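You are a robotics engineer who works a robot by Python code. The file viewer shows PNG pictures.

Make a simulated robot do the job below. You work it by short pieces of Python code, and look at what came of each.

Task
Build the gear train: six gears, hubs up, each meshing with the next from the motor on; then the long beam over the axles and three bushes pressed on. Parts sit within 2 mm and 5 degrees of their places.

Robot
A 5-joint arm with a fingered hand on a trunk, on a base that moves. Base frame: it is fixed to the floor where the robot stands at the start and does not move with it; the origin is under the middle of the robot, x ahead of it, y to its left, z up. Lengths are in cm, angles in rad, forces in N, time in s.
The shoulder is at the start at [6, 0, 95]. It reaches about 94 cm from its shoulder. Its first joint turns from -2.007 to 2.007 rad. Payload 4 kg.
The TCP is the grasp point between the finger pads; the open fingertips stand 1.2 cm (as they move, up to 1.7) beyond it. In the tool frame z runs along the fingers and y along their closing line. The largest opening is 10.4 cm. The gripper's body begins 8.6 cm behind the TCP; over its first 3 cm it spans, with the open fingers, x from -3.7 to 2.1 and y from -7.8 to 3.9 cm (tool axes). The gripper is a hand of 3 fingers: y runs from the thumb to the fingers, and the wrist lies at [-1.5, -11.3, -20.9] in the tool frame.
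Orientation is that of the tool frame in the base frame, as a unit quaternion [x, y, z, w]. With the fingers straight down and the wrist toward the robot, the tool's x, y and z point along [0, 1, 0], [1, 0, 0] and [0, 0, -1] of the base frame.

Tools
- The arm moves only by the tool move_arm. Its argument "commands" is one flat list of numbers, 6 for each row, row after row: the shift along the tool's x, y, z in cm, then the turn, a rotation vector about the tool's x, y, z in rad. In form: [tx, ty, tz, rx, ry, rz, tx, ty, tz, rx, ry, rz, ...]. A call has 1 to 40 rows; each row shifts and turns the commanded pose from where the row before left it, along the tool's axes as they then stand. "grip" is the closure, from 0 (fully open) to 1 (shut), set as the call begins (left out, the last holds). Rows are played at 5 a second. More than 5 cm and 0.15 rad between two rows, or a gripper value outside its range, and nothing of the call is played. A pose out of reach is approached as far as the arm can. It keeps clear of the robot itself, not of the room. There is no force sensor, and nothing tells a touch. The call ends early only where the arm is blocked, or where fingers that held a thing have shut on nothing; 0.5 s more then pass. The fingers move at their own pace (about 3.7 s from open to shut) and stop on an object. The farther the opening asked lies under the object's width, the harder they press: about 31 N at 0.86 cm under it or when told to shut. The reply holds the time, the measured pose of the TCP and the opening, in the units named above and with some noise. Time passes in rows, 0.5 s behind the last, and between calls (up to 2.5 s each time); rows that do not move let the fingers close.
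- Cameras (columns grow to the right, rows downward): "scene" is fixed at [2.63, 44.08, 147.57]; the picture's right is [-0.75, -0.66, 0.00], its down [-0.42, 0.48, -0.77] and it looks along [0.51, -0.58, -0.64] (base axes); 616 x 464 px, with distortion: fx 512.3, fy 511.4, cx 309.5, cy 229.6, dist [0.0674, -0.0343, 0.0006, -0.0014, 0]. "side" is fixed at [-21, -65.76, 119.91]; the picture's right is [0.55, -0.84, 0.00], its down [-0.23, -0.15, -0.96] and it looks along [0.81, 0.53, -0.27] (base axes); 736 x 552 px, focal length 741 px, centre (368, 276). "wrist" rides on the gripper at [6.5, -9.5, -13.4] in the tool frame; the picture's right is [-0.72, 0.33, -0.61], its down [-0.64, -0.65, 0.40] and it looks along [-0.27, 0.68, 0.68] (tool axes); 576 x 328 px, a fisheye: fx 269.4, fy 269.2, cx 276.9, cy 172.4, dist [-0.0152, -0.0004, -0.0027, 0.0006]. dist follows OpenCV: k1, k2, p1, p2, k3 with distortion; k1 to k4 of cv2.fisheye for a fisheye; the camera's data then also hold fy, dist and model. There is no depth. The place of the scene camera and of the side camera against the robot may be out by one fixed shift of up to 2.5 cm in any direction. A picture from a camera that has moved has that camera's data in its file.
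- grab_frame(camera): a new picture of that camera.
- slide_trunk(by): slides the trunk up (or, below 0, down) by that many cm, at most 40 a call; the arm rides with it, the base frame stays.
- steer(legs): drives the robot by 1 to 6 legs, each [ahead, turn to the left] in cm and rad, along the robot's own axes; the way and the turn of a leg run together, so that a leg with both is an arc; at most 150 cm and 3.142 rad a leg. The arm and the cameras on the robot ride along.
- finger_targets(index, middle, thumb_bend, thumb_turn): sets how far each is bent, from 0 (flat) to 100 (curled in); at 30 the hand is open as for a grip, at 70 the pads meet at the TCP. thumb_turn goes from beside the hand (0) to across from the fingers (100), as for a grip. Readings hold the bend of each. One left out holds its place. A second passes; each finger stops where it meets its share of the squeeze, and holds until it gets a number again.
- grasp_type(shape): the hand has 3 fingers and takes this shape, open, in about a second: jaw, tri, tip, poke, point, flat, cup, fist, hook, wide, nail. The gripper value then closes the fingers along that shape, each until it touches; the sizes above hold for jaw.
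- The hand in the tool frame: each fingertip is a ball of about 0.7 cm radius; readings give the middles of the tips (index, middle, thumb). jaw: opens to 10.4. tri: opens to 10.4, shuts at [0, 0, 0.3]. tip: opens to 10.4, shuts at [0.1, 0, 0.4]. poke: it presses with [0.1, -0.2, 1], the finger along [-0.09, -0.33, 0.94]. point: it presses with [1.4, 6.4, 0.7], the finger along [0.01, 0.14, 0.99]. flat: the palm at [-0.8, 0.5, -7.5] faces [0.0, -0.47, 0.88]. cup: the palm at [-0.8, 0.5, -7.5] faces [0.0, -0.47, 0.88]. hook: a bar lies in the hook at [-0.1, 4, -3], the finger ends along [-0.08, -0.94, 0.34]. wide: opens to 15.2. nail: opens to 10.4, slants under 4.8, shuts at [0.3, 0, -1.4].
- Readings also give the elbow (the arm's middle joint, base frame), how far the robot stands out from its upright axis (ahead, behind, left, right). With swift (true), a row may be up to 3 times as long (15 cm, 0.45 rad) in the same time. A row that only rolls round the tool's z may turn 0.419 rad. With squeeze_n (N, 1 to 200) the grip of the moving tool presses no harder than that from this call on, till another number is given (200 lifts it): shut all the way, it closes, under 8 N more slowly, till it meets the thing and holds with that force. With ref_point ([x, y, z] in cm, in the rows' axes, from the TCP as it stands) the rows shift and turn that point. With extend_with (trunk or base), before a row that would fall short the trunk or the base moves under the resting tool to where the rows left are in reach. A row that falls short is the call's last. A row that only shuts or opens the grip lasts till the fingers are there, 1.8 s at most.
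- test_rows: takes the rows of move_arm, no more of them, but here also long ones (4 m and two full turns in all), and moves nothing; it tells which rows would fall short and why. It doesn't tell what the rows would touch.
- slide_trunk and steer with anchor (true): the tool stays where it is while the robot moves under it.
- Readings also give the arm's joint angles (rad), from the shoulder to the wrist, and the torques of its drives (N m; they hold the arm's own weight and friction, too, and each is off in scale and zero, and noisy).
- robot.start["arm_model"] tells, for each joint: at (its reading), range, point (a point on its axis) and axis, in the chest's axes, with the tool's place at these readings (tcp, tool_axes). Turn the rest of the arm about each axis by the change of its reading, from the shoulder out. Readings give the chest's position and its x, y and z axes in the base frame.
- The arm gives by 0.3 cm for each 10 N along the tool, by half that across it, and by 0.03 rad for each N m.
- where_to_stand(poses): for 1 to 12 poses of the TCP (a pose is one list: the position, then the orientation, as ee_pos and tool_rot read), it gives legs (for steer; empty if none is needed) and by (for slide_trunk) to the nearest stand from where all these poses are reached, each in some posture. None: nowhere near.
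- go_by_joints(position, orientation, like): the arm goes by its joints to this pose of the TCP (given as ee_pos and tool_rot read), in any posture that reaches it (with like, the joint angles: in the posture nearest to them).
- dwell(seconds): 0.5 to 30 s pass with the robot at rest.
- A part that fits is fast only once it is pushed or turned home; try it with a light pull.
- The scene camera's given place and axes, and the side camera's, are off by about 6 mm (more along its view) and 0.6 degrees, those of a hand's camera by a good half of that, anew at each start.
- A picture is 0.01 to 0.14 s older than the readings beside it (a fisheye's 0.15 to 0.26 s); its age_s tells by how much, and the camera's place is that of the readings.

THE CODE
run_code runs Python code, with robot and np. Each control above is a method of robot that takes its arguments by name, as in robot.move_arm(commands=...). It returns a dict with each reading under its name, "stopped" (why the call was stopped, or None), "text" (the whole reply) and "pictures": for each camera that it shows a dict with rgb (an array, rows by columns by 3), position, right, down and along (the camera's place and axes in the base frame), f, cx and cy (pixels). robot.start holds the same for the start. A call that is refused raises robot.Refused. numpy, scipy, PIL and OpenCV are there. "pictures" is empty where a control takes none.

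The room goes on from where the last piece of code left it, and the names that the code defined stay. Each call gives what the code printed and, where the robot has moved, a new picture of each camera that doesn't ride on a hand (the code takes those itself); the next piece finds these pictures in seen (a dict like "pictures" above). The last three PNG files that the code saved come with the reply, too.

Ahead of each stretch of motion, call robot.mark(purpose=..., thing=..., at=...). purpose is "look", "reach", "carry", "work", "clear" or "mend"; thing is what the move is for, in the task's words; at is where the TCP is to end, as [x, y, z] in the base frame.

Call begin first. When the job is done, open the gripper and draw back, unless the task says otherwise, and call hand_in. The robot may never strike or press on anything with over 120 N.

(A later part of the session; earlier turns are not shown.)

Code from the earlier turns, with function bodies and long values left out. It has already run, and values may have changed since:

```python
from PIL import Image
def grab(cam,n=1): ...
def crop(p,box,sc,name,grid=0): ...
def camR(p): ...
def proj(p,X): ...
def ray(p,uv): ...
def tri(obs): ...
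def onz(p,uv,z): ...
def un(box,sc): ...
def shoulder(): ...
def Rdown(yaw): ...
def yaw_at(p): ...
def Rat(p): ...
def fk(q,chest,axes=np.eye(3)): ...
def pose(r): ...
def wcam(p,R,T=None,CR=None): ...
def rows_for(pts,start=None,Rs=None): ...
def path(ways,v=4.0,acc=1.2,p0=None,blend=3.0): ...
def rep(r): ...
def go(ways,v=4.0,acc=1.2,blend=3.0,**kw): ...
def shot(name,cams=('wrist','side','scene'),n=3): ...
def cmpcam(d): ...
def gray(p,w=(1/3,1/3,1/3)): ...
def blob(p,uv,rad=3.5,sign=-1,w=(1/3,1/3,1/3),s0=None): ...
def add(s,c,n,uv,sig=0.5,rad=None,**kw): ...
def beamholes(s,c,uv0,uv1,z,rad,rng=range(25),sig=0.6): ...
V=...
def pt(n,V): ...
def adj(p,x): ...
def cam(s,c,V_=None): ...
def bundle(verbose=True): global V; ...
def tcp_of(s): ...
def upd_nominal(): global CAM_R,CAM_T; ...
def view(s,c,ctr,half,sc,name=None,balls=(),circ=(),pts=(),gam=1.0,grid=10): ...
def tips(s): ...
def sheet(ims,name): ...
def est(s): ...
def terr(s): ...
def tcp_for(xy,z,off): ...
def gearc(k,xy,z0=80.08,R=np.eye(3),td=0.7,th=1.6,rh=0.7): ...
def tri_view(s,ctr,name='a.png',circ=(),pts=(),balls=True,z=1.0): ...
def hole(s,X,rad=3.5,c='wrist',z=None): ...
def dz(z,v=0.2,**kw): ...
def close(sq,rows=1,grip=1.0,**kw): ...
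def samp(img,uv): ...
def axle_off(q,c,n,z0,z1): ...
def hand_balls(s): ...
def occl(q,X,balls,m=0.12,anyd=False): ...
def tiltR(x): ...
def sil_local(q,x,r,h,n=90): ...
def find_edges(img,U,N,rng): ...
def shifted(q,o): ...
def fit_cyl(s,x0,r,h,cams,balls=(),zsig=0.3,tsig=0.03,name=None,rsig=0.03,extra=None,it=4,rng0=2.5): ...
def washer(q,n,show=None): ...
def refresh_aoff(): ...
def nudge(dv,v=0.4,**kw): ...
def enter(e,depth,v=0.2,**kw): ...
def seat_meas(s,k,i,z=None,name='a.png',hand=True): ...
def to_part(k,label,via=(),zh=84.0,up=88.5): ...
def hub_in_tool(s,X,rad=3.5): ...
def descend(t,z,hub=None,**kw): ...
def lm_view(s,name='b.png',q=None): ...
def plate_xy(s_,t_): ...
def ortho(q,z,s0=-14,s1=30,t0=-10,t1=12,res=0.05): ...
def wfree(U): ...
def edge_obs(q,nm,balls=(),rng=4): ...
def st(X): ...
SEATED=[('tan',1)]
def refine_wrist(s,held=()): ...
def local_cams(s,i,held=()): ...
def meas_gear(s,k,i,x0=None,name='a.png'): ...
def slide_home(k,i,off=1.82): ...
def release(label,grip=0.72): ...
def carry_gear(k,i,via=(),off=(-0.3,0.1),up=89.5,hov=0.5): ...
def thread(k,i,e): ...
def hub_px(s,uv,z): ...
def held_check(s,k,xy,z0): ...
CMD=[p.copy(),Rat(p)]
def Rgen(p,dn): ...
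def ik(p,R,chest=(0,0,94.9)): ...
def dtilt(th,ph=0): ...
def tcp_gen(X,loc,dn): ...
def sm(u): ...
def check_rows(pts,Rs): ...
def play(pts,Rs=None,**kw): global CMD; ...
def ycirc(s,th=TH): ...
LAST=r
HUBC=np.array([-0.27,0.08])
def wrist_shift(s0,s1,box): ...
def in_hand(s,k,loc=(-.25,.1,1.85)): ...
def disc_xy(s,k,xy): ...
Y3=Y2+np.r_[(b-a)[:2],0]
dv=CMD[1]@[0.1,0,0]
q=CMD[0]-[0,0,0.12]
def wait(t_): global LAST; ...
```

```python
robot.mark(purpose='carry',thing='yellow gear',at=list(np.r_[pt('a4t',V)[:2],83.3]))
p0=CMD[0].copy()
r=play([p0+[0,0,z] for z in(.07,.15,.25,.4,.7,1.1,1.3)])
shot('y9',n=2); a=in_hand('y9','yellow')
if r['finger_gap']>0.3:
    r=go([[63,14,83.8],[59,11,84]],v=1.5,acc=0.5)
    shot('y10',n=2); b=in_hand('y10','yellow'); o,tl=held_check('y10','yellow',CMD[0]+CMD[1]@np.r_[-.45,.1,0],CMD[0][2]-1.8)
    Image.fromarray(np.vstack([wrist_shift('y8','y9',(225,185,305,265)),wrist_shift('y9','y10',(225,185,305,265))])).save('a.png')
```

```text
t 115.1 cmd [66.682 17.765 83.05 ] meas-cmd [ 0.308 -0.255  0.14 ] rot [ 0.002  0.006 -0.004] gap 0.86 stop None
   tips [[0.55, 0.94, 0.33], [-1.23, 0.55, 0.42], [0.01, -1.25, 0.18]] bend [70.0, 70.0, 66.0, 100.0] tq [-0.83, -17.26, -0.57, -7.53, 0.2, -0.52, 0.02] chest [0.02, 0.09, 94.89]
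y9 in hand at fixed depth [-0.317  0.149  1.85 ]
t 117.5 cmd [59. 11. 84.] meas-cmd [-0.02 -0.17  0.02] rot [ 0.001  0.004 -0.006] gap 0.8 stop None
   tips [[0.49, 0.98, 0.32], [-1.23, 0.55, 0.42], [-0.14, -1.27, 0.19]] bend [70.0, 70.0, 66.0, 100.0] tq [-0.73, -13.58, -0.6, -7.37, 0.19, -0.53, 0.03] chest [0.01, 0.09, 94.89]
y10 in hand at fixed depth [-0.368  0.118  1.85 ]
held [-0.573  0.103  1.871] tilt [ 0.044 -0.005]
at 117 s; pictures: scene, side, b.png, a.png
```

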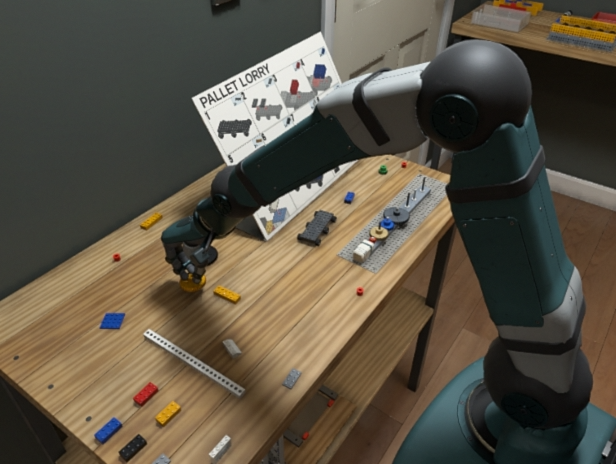

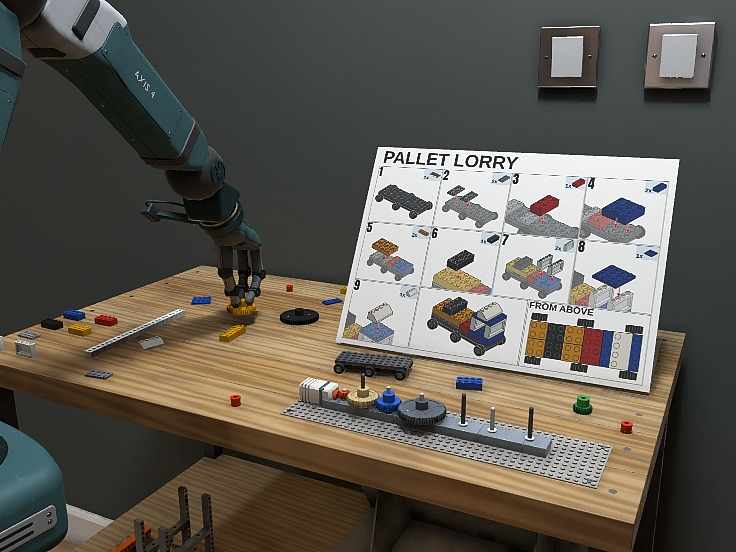

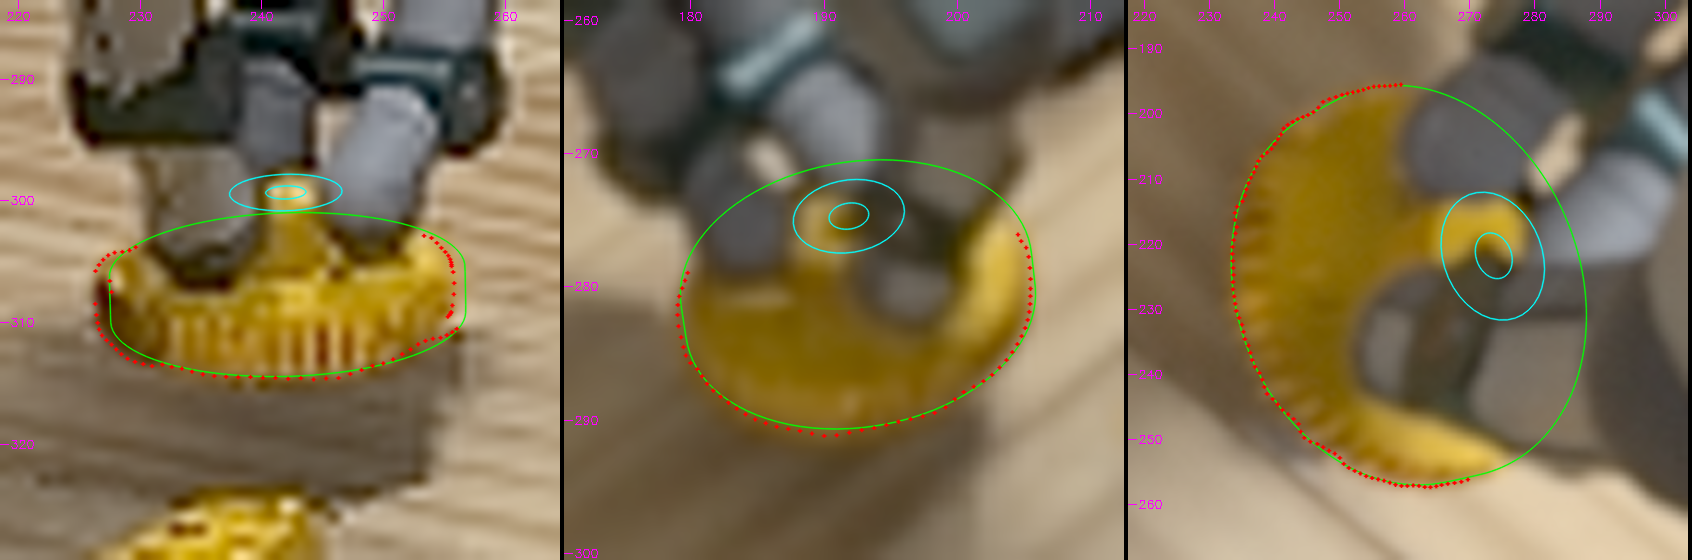

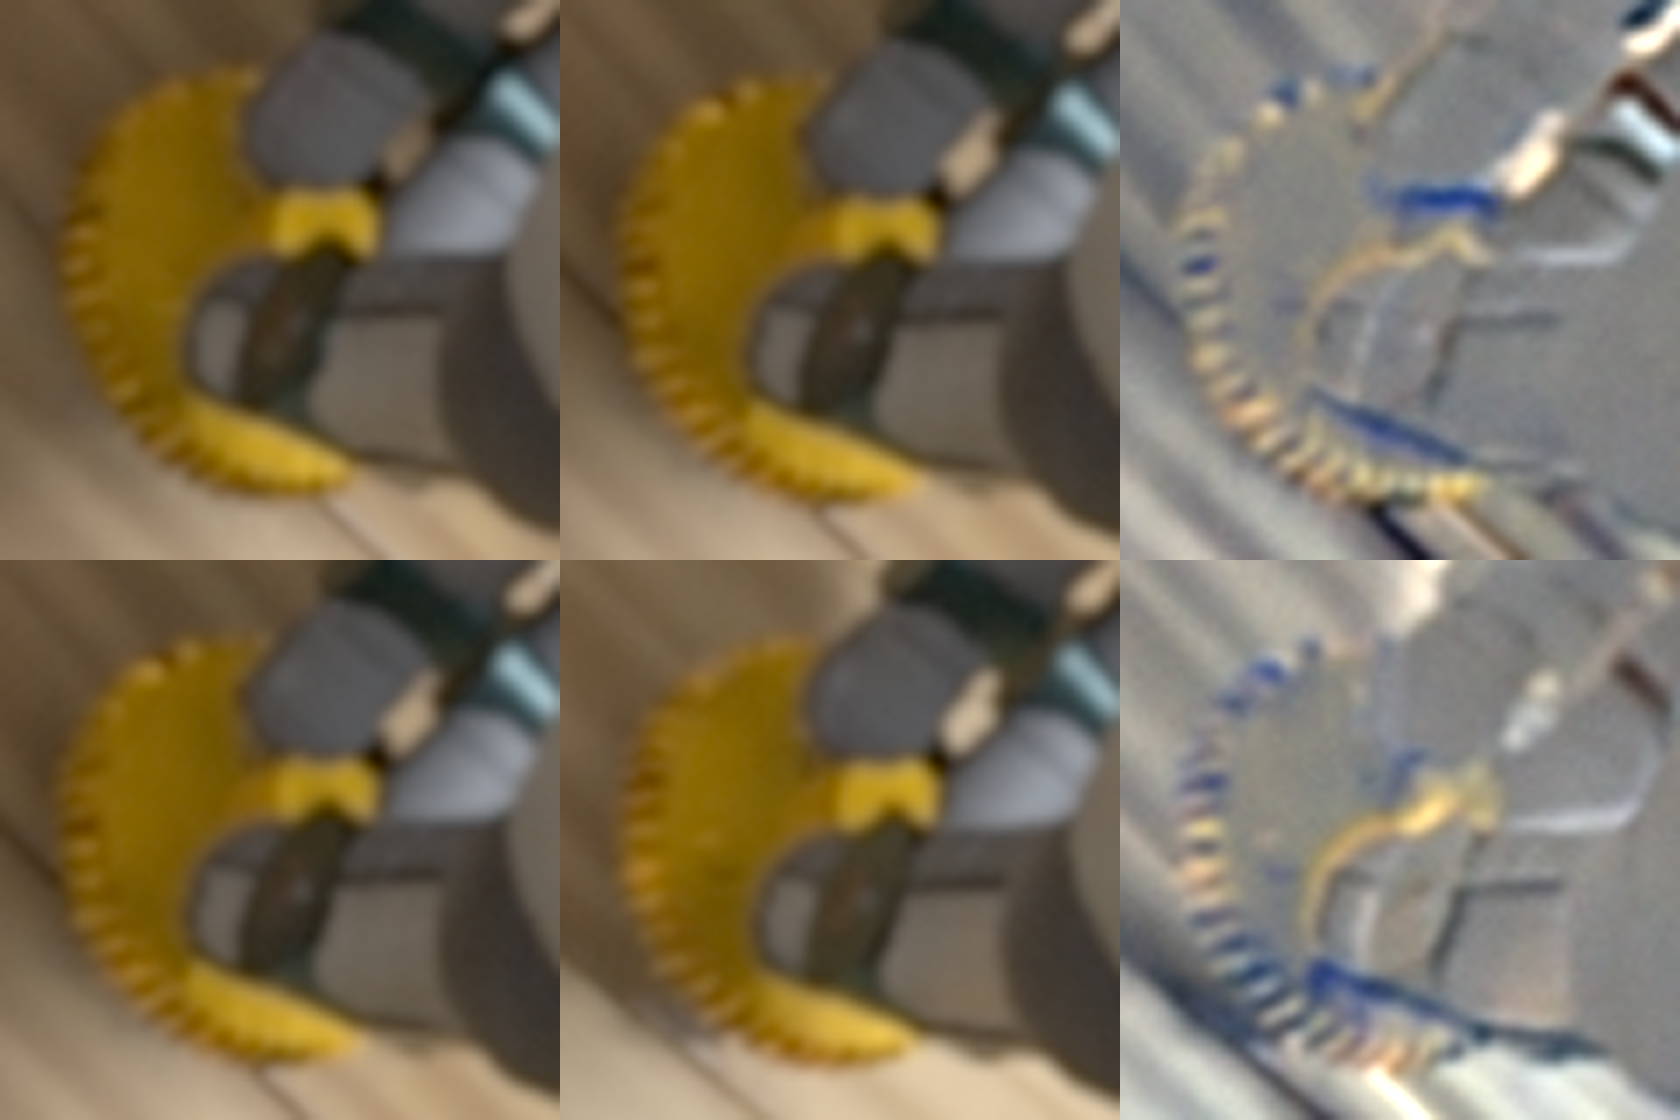

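```python
r=go([[56,3,84.3],[48.5,-7,85]],v=3,acc=0.7)
shot('y11',n=2); c=in_hand('y11','yellow')
if r['finger_gap']>0.45 and np.linalg.norm(c-b)<0.15:
    A=pt('a4t',V); g=tcp_for(A,A[2]+1.85+0.6,np.array([-0.55,0.12]))
    pts=path([[48.5,-22,87],[47,-30,89],np.r_[g[:2],89],g+[0,0,.1]],3,0.7,blend=1.5)
    r=play(pts+[g,g])
    d=shot('yellow2',n=4); in_hand('yellow2','yellow'); e=meas_gear('yellow2','yellow',4)
```

```text
t 120.3 cmd [48.5 -7.  85. ] meas-cmd [ 0.04 -0.11  0.14] rot [ 0.002  0.007 -0.006] gap 0.65 stop None
   tips [[0.49, 0.98, 0.32], [-1.08, 0.56, 0.38], [-0.15, -1.3, 0.36]] bend [70.0, 70.0, 67.0, 100.0] tq [-0.5, -8.82, -0.61, -7.12, 0.17, -0.49, -0.04] chest [0.02, 0.09, 94.89]
y11 in hand at fixed depth [-0.313  0.111  1.85 ]
t 123.8 cmd [ 44.563 -33.816  87.277] meas-cmd [-0.143 -0.254  0.003] rot [ 0.005  0.004 -0.003] gap 0.65 stop None
   tips [[0.49, 0.98, 0.32], [-1.08, 0.56, 0.38], [-0.01, -1.36, 0.31]] bend [70.0, 70.0, 67.0, 100.0] tq [-0.83, -11.55, -0.59, -7.24, 0.18, -0.67, 0.05] chest [0.02, 0.08, 94.89]
yellow2 in hand at fixed depth [-0.29   0.127  1.85 ]
wrist fix [-0.092  0.01  -0.055  0.002  0.001 -0.001]
('side', 'scene') [0.155 0.075 0.568] [-0.004 -0.046  0.027 -0.017] [0.032 0.021 0.023]
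('wrist', 'side') [0.151 0.056 0.606] [ 0.018 -0.042 -0.013  0.03 ] [0.011 0.018 0.017]
('wrist', 'side', 'scene') [0.155 0.055 0.597] [ 0.014 -0.046 -0.017  0.028 -0.003] [0.011 0.017 0.016]
in cmd tool frame [-0.404  0.196  1.853]
at 124 s; pictures: scene, side, a.png
```

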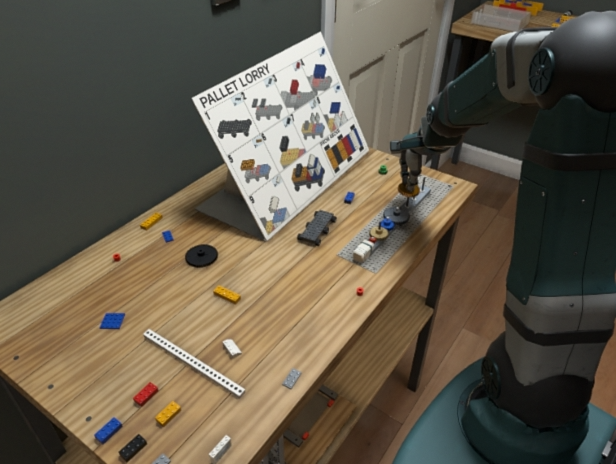

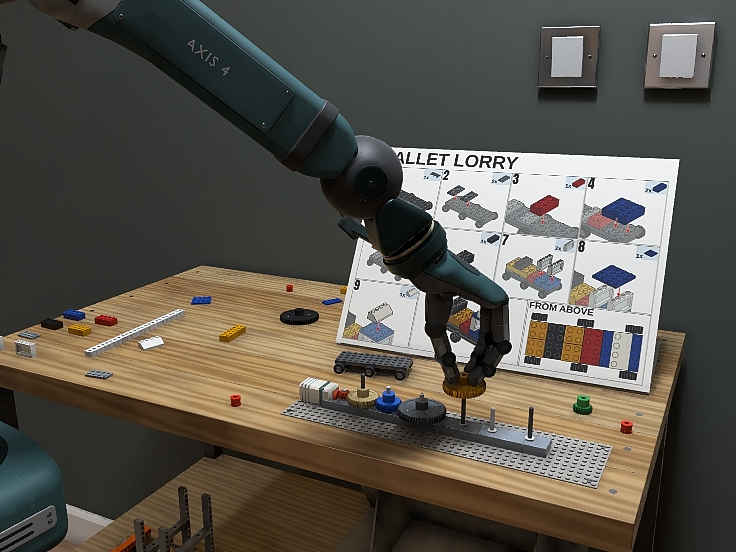

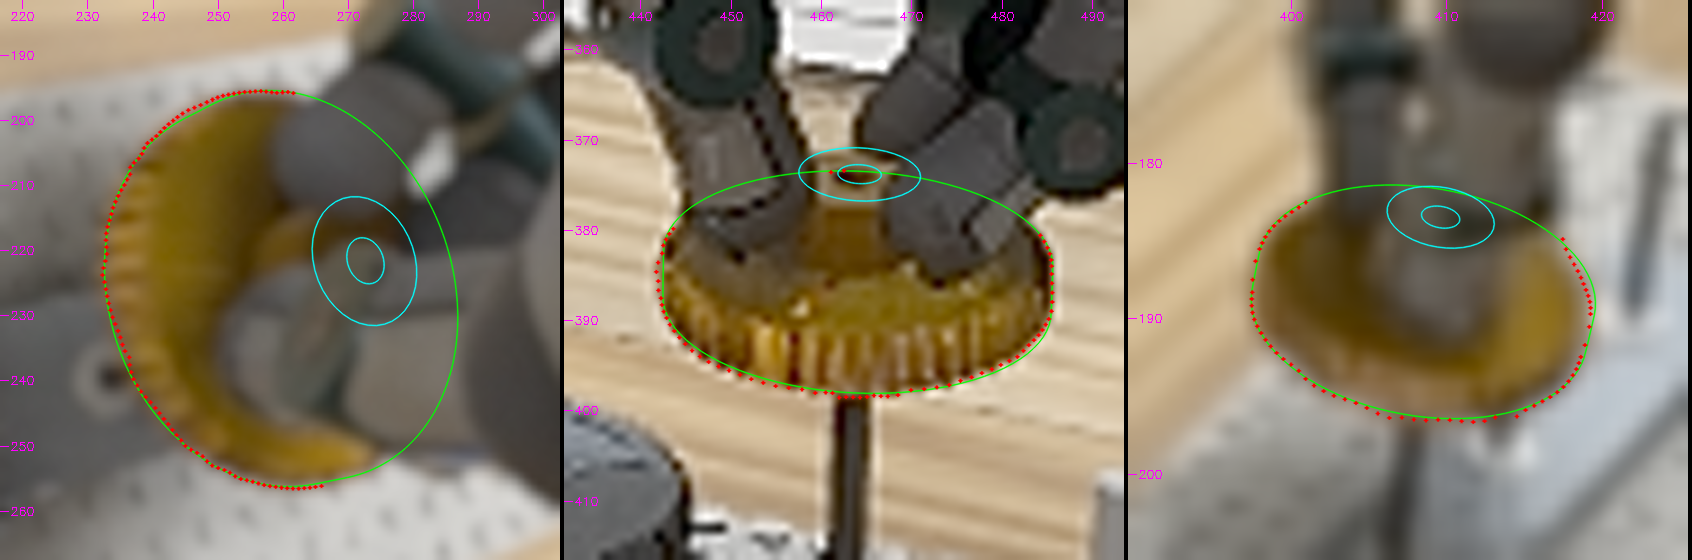

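```python
e=thread('yellow',4,e)
```

```text
t 124.7 cmd [ 44.424 -33.866  86.88 ] meas-cmd [ 0.006 -0.094  0.03 ] rot [ 0.002  0.005 -0.   ] gap 0.65 stop None
   tips [[0.49, 0.98, 0.32], [-1.08, 0.56, 0.38], [-0.01, -1.36, 0.31]] bend [70.0, 70.0, 67.0, 100.0] tq [-0.96, -12.0, -0.43, -7.19, 0.2, -0.54, 0.0] chest [0.02, 0.08, 94.89]
wrist fix [-0.043 -0.116 -0.048 -0.     0.    -0.001]
('side', 'scene') [-0.017  0.099  0.155] [-0.002 -0.046  0.026 -0.018] [0.033 0.022 0.024]
('wrist', 'side') [-0.017  0.077  0.184] [ 0.017 -0.04  -0.02   0.031] [0.012 0.018 0.017]
('wrist', 'side', 'scene') [-0.013  0.08   0.178] [ 0.016 -0.043 -0.025  0.03  -0.005] [0.011 0.017 0.016]
in cmd tool frame [-0.368  0.126  1.875]
t 126.1 cmd [ 44.433 -33.922  86.152] meas-cmd [-0.193 -0.078 -0.002] rot [0.002 0.005 0.001] gap 0.65 stop None
   tips [[0.58, 0.89, 0.3], [-1.08, 0.56, 0.38], [-0.01, -1.36, 0.31]] bend [70.0, 70.0, 67.0, 100.0] tq [-1.05, -11.67, -0.55, -5.94, 0.2, -0.1, 0.03] chest [0.03, 0.07, 94.89]
wrist fix [-0.084 -0.094  0.034  0.     0.001 -0.001]
('side', 'scene') [-0.018  0.024 -0.553] [-0.029 -0.041  0.022 -0.016] [0.032 0.024 0.03 ]
('wrist', 'side') [ 0.004  0.023 -0.496] [-0.015 -0.059 -0.013  0.04 ] [0.011 0.021 0.021]
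('wrist', 'side', 'scene') [ 0.005  0.013 -0.51 ] [-0.02  -0.057 -0.014  0.037 -0.008] [0.01 0.02 0.02]
in cmd tool frame [-0.37   0.139  1.835]
at 126 s; pictures: scene, side, a.png
```

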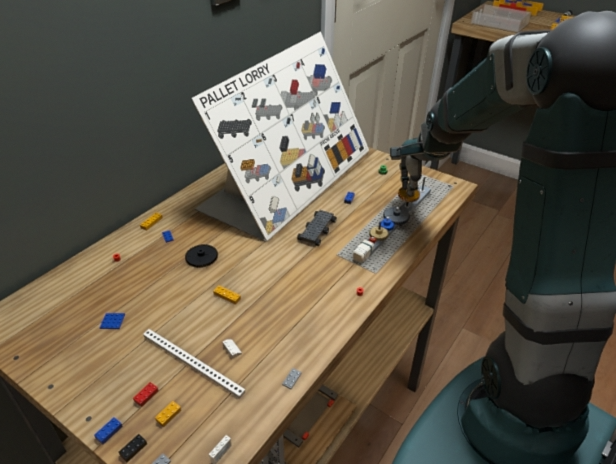

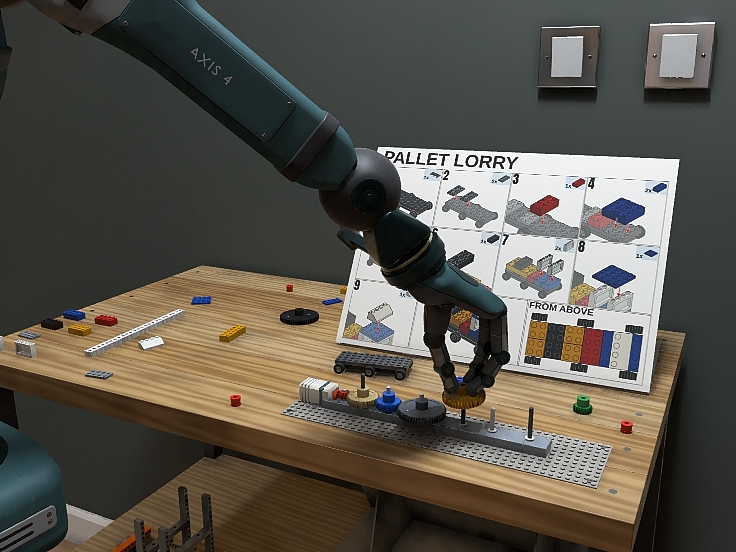

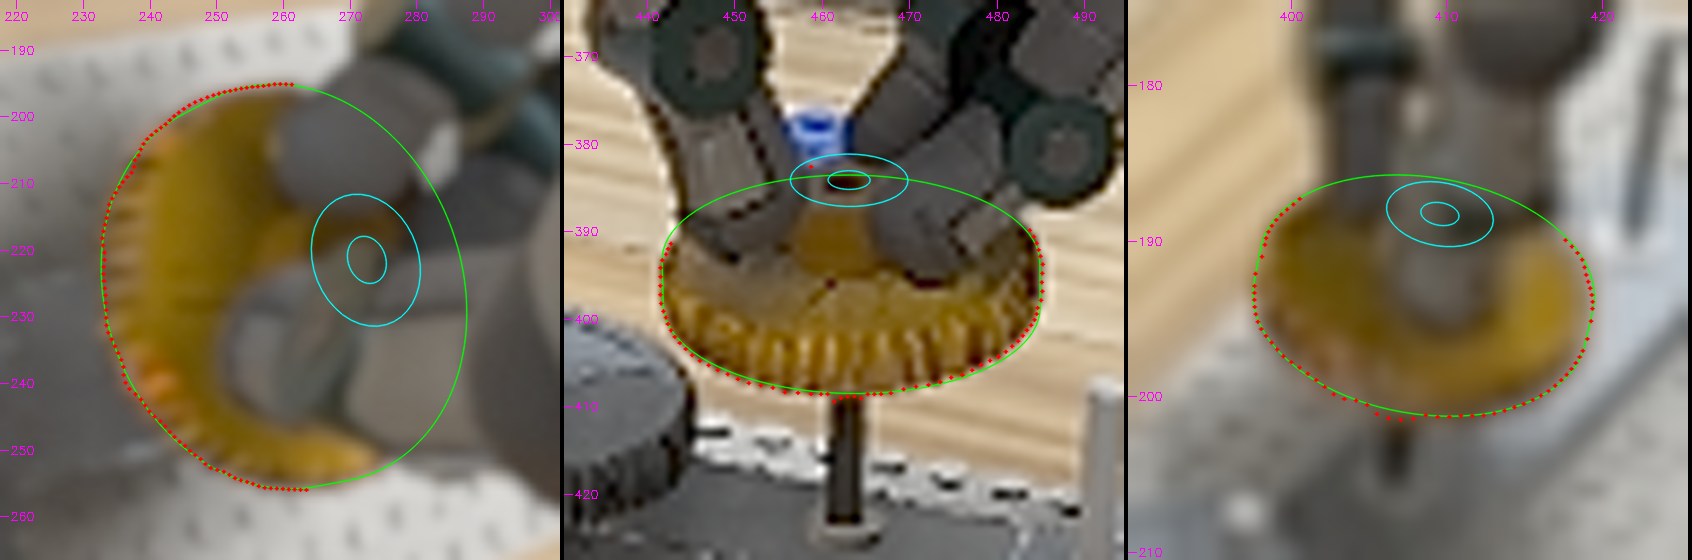

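```python
r=nudge(CMD[1]@[0,0.04,0]+[0,0,-0.7],v=0.25)
if r['joint torques'][5]<0.5: h=slide_home('yellow',4,1.83)
```

```text
t 127.4 cmd [ 44.462 -33.949  85.452] meas-cmd [-0.042 -0.191  0.098] rot [0.002 0.005 0.001] gap 0.65 stop None
   tips [[0.58, 0.89, 0.3], [-1.08, 0.56, 0.38], [0.02, -1.17, 0.3]] bend [70.0, 70.0, 67.0, 100.0] tq [-0.95, -11.95, -0.61, -6.12, 0.21, -0.24, 0.01] chest [0.03, 0.08, 94.89]
t 129.3 cmd [ 44.462 -33.949  83.689] meas-cmd [-0.062 -0.181  0.371] rot [ 0.002  0.005 -0.002] gap 0.59 stop None
   tips [[0.58, 0.89, 0.3], [-1.08, 0.56, 0.38], [0.02, -1.17, 0.3]] bend [70.0, 70.0, 67.0, 100.0] tq [-1.31, -7.37, -0.61, -3.72, 0.19, 0.14, -0.01] chest [-0.03, 0.11, 94.91]
above washer [ 0.008 -0.004  0.704] tilt [ 0.009 -0.016]
at 129 s; pictures: scene, side, a.png, b.png
```

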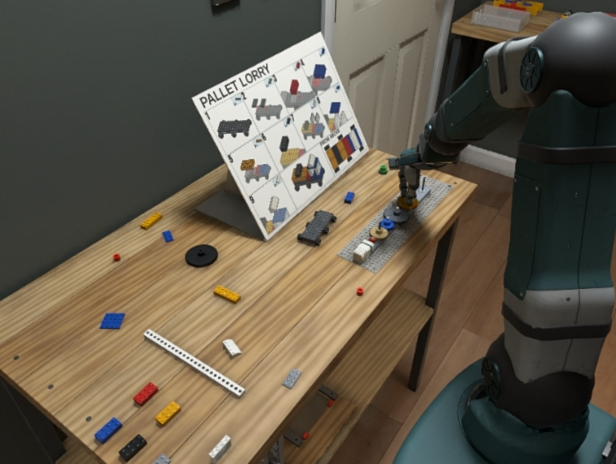

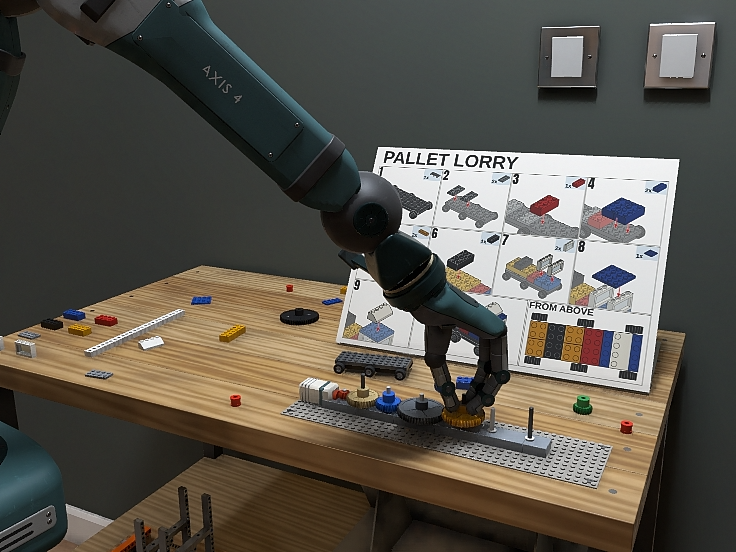

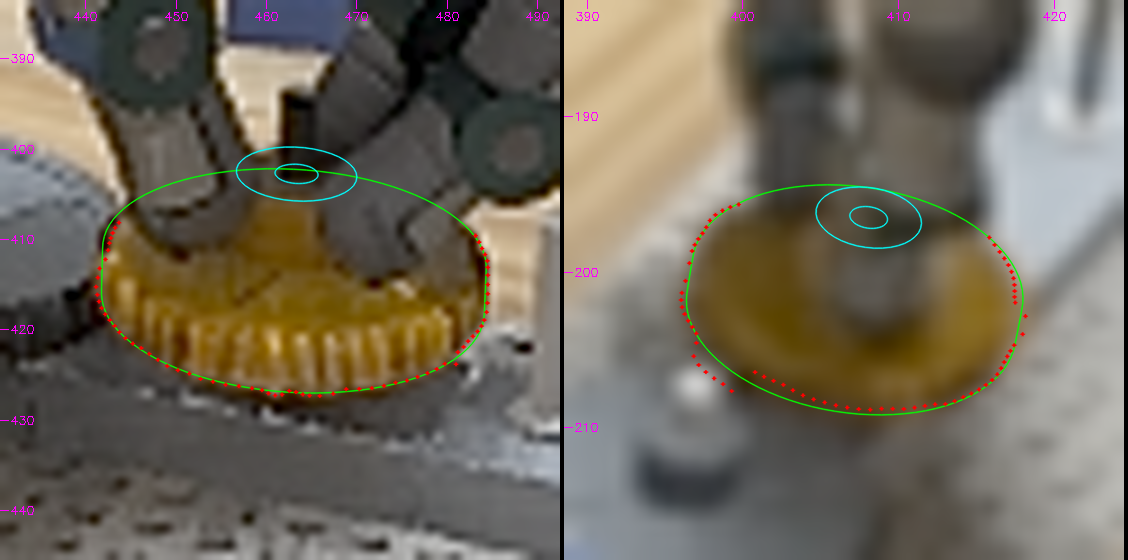

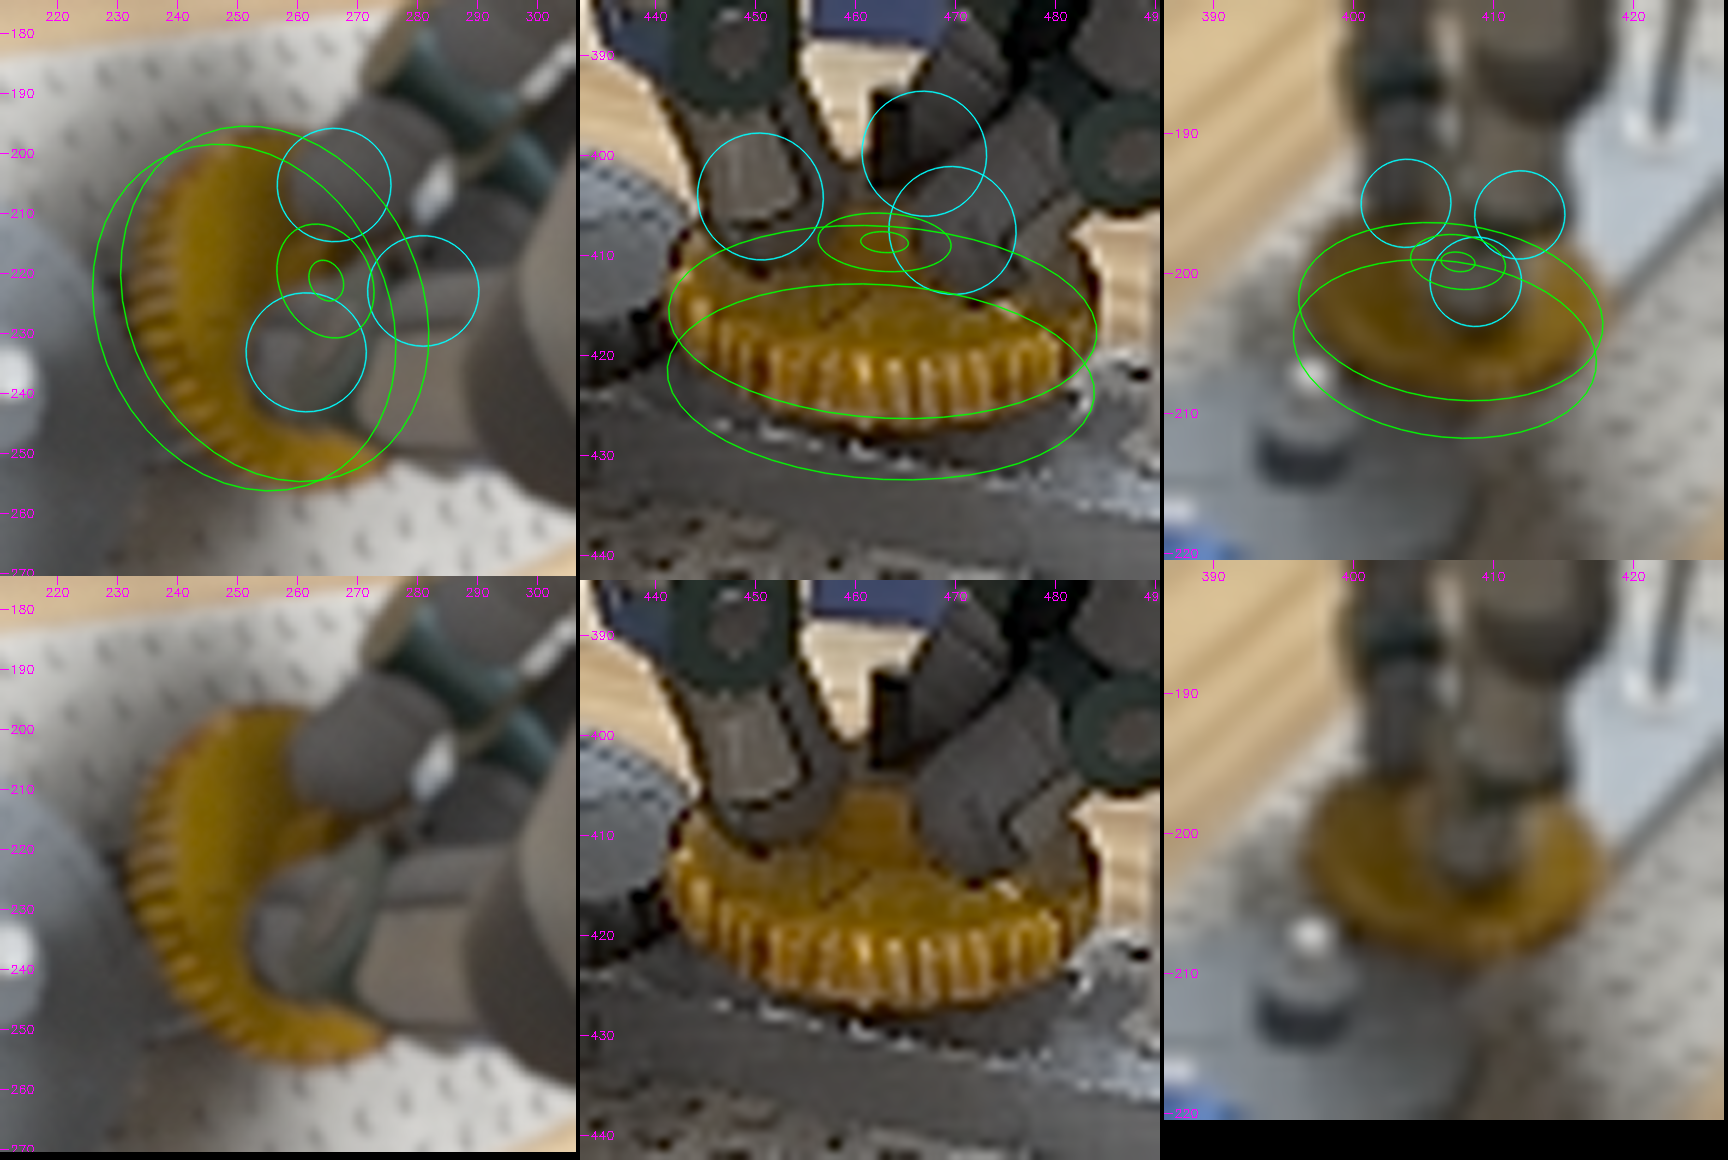

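```python
def twist(seq,loc=np.array([-0.35,0.12,0.35]),**kw):
    """seq: (z of the held point relative to now, tilt) pairs; the held point keeps its x, y"""
    C=CMD[0]+CMD[1]@loc; pts=[tcp_gen(C+[0,0,z],loc,dtilt(t_)) for z,t_ in seq]
    return play(pts,[Rgen(p,dtilt(t_)) for p,(z,t_) in zip(pts,seq)],**kw)
robot.mark(purpose='work',thing='yellow gear',at=list(np.r_[CMD[0][:2],83.3]))
r=twist([(.25,0),(.42,.005),(.45,.025),(.42,.045),(.3,.048),(.18,.048),(.06,.048),(.06,.048)])
shot('y12',n=2); h=seat_meas('y12','yellow',4,82.0)
```

```text
t 131.0 cmd [ 44.448 -33.927  83.732] meas-cmd [0.012 0.027 0.008] rot [ 0.002  0.002 -0.003] gap 0.58 stop None
   tips [[0.58, 0.89, 0.3], [-1.08, 0.56, 0.38], [0.02, -1.17, 0.3]] bend [70.0, 70.0, 67.0, 100.0] tq [-1.14, -12.38, -0.78, -6.44, 0.2, -0.61, 0.05] chest [0.03, 0.08, 94.89]
above washer [ 0.007 -0.001  0.436] tilt [-0.006 -0.013]
at 131 s; pictures: scene, side, a.png
```

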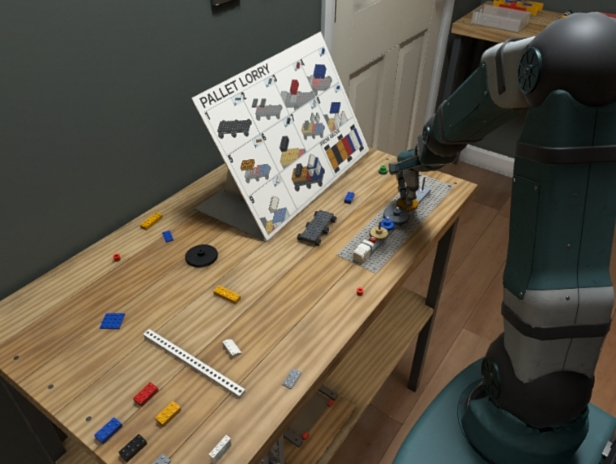

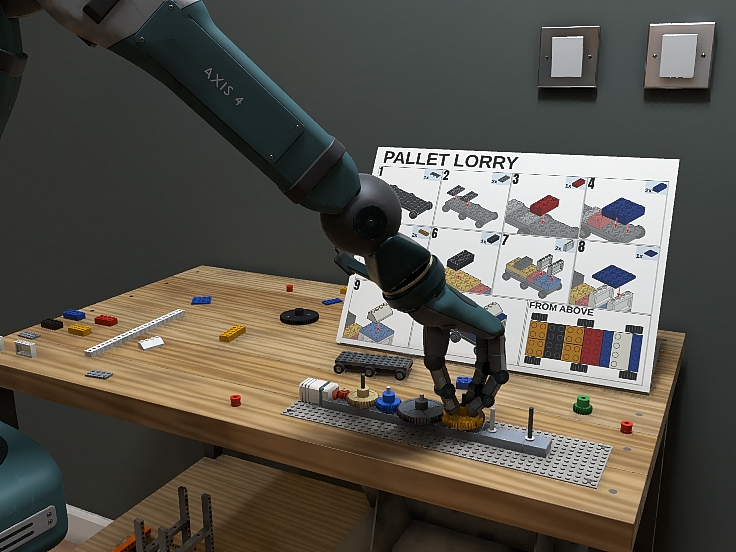

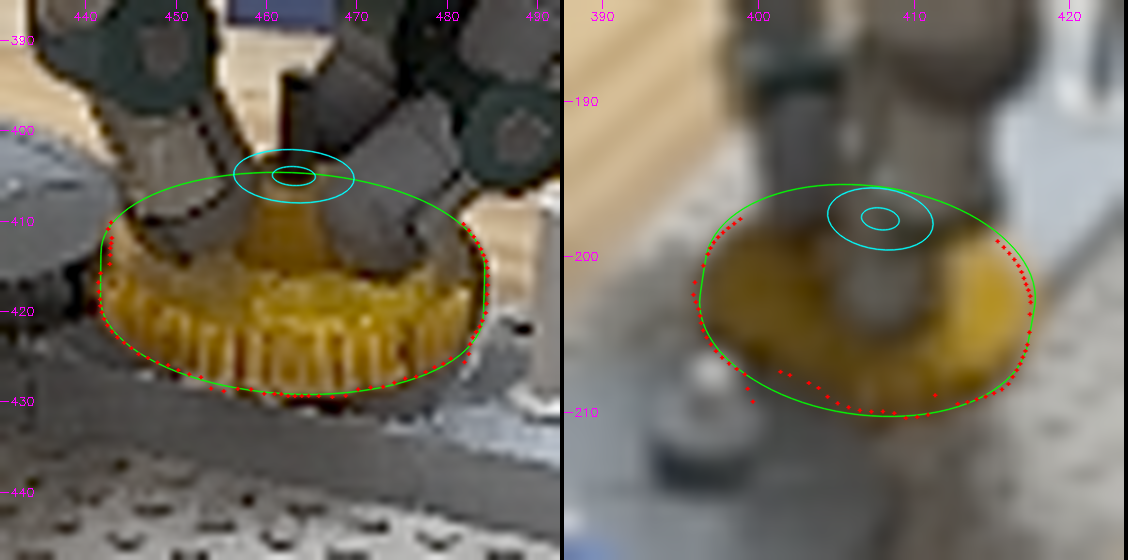

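```python
r=twist([(-.14,.048),(-.28,.048),(-.41,.048),(-.41,.048)])
shot('y13',n=2); h=seat_meas('y13','yellow',4,81.56)
if h<0.16:
    robot.mark(purpose='clear',thing='yellow gear',at=list(CMD[0]+[0,0,0.15]))
    r=twist([(.02,.048),(.06,.04),(.15,.03)],grip=0.73,squeeze_n=4)
    SEATED.append(('yellow',4)); HUB=np.array([-0.27,0.08]); ERR=np.array([-0.1,0.03])
    r=to_part('green','green gear')
    d=shot('green0'); print(terr('green0'))
    seat_meas('green0','yellow',4,81.55,'b.png',hand=False)
    t=hub_in_tool('green0',pt('green',V))
    tri_view('green0',pt('green',V)+[0,0,.7],circ=gearc('green',V['green']))
```

```text
t 131.9 cmd [ 44.448 -33.927  83.322] meas-cmd [-0.088 -0.193  0.158] rot [ 0.002  0.002 -0.003] gap 0.59 stop None
   tips [[0.58, 0.89, 0.3], [-1.08, 0.56, 0.38], [0.02, -1.17, 0.3]] bend [70.0, 70.0, 67.0, 100.0] tq [-1.11, -10.94, -0.53, -4.91, 0.19, 0.17, -0.01] chest [0.02, 0.08, 94.9]
above washer [ 0.002 -0.011  0.117] tilt [ 0.002 -0.035]
t 133.7 cmd [ 44.454 -33.935  83.478] meas-cmd [-0.174 -0.005  0.002] rot [ 0.     0.001 -0.003] gap 2.86 stop None
   tips [[0.7, 2.19, 0.38], [-1.07, 2.12, 0.4], [-0.11, -2.27, 0.27]] bend [60.0, 59.0, 59.0, 100.0] tq [-1.04, -12.6, -0.54, -6.55, 0.17, -0.65, 0.07] chest [0.01, 0.09, 94.89]
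t 136.0 cmd [ 56.971 -42.972  84.   ] meas-cmd [-0.081 -0.258  0.06 ] rot [ 0.004 -0.    -0.009] gap 2.85 stop None
   tips [[0.7, 2.19, 0.38], [-1.07, 2.12, 0.4], [-0.11, -2.27, 0.27]] bend [60.0, 60.0, 59.0, 100.0] tq [-1.21, -19.03, -0.65, -7.46, 0.19, -0.69, 0.05] chest [0.02, 0.07, 94.89]
[-0.309  0.074  0.042]
above washer [-0.002 -0.006  0.103] tilt [ 0.013 -0.018]
hub seen in tool frame [-0.108 -0.026  2.312] px [252.852 228.343] world [-0.177  0.127  0.   ]
at 136 s; pictures: scene, side, b.png, a.png
```

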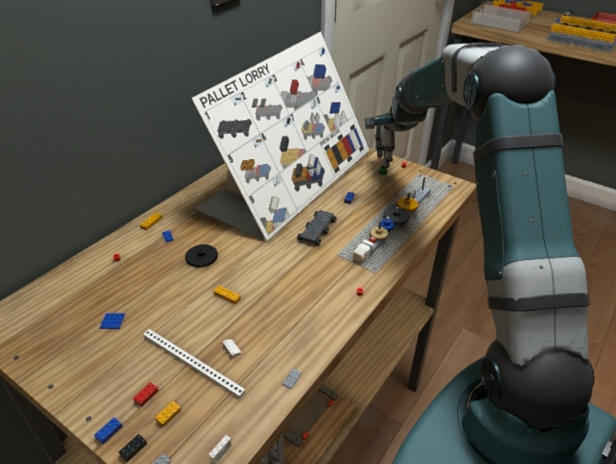

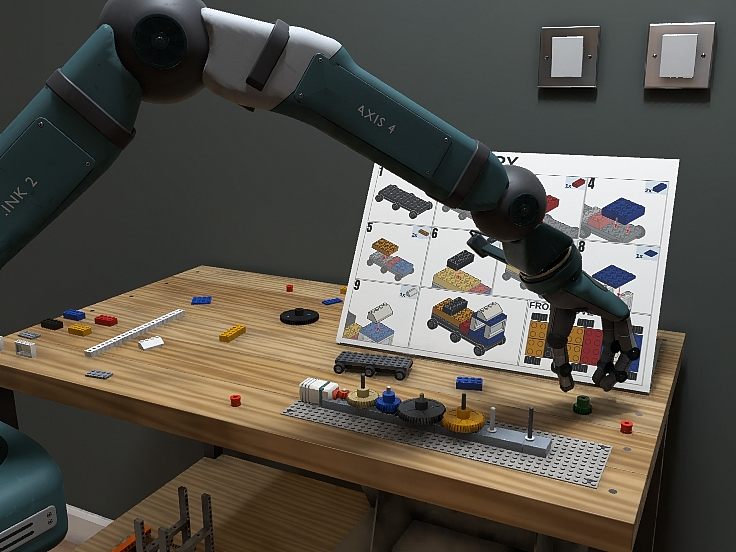

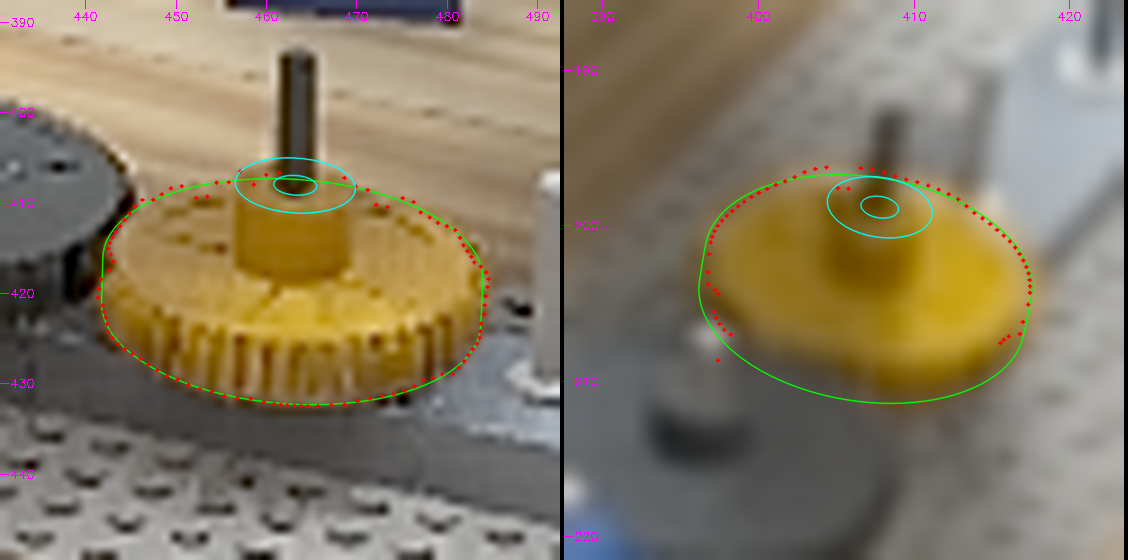

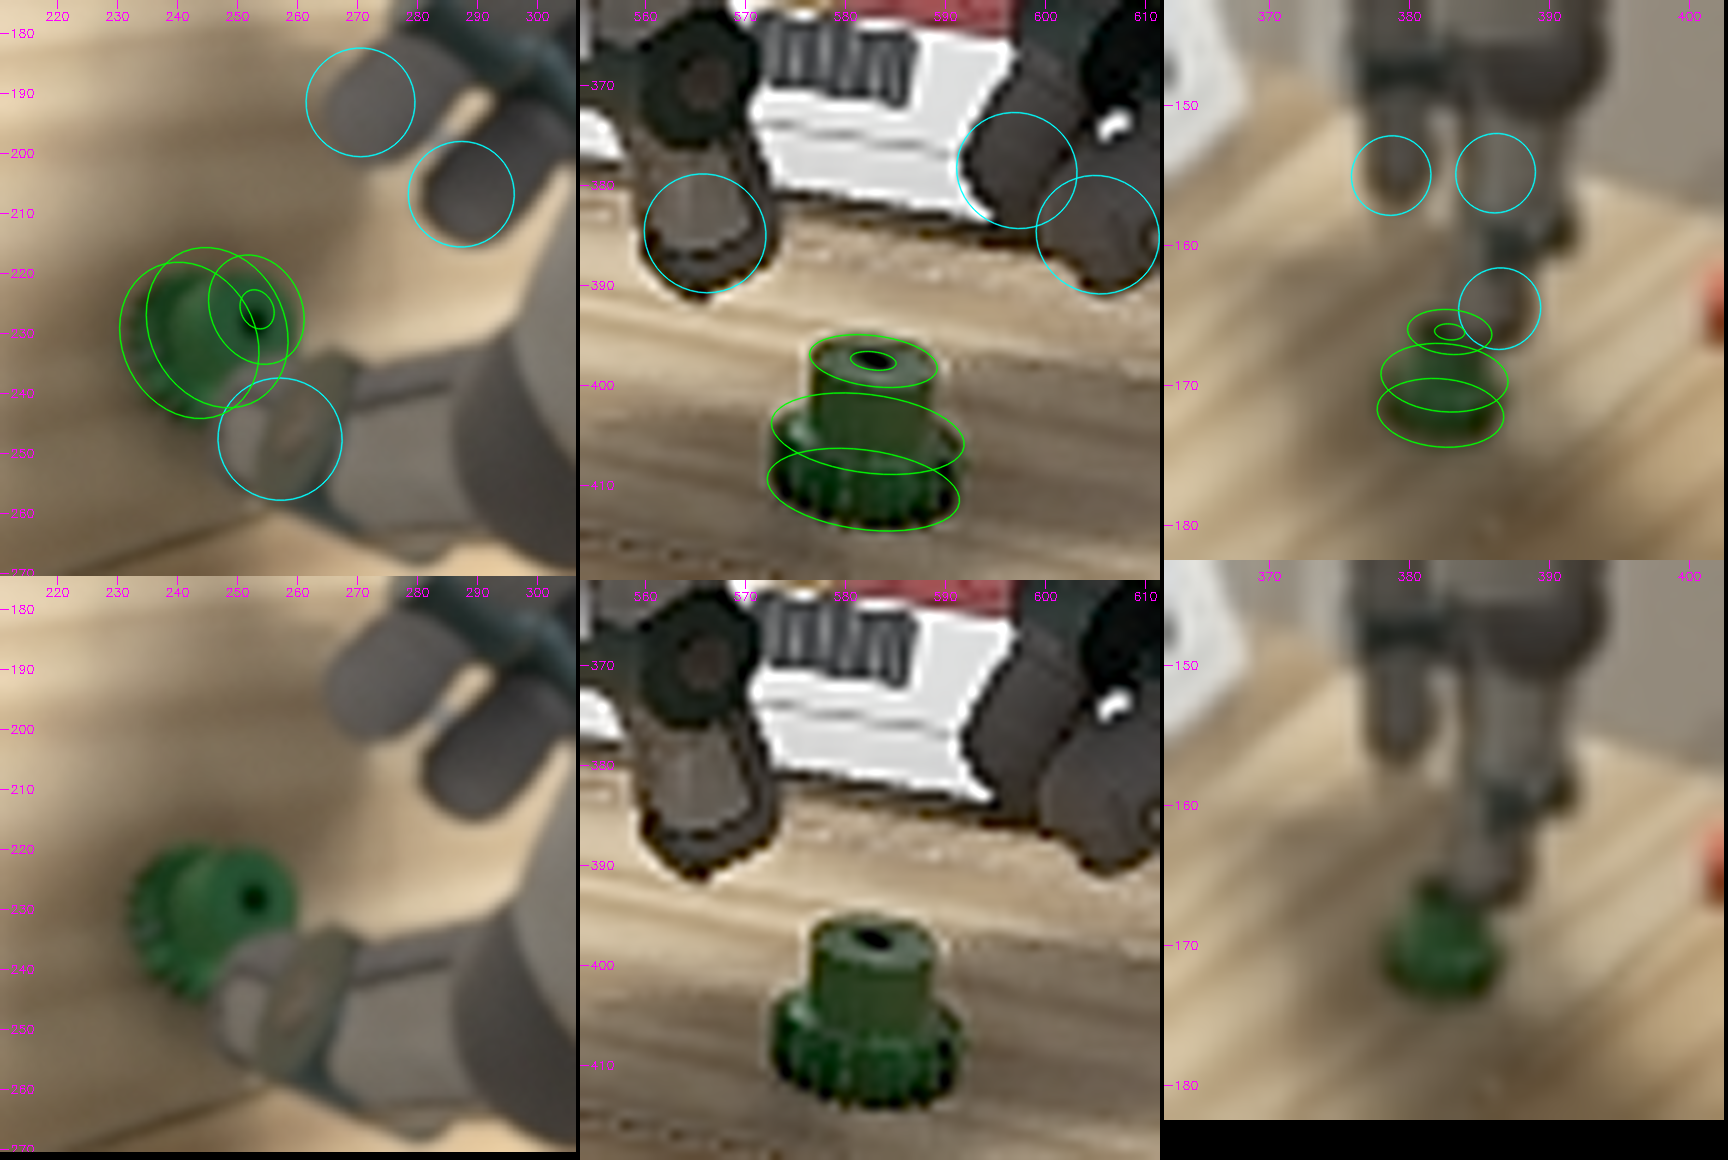

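```python
r=descend(t,81.82)
d=shot('green1',n=2); print(terr('green1')); t=hub_in_tool('green1',pt('green',V))
tri_view('green1',pt('green',V),'b.png',circ=gearc('green',V['green']),z=1.0)
if np.abs(t[:2]-HUBC).max()<0.2 and abs(terr('green1')[2]+0.05)<0.13:
    r=close(5)
    d=shot('green1b',n=2); tri_view('green1b',pt('green',V),circ=gearc('green',V['green']),z=1.3)
```

```text
t 137.6 cmd [ 56.999 -42.78   81.82 ] meas-cmd [-0.169 -0.04  -0.08 ] rot [ 0.002  0.001 -0.003] gap 2.85 stop None
   tips [[0.7, 2.19, 0.38], [-1.07, 2.12, 0.4], [-0.11, -2.27, 0.27]] bend [60.0, 60.0, 59.0, 100.0] tq [-1.1, -18.93, -0.46, -7.41, 0.2, -0.64, 0.02] chest [0.03, 0.07, 94.89]
[-0.268  0.007  0.11 ]
hub seen in tool frame [-0.331  0.292  0.132] px [274.287 218.82 ] world [-0.026 -0.116  0.   ]
at 138 s; pictures: scene, side, b.png
```

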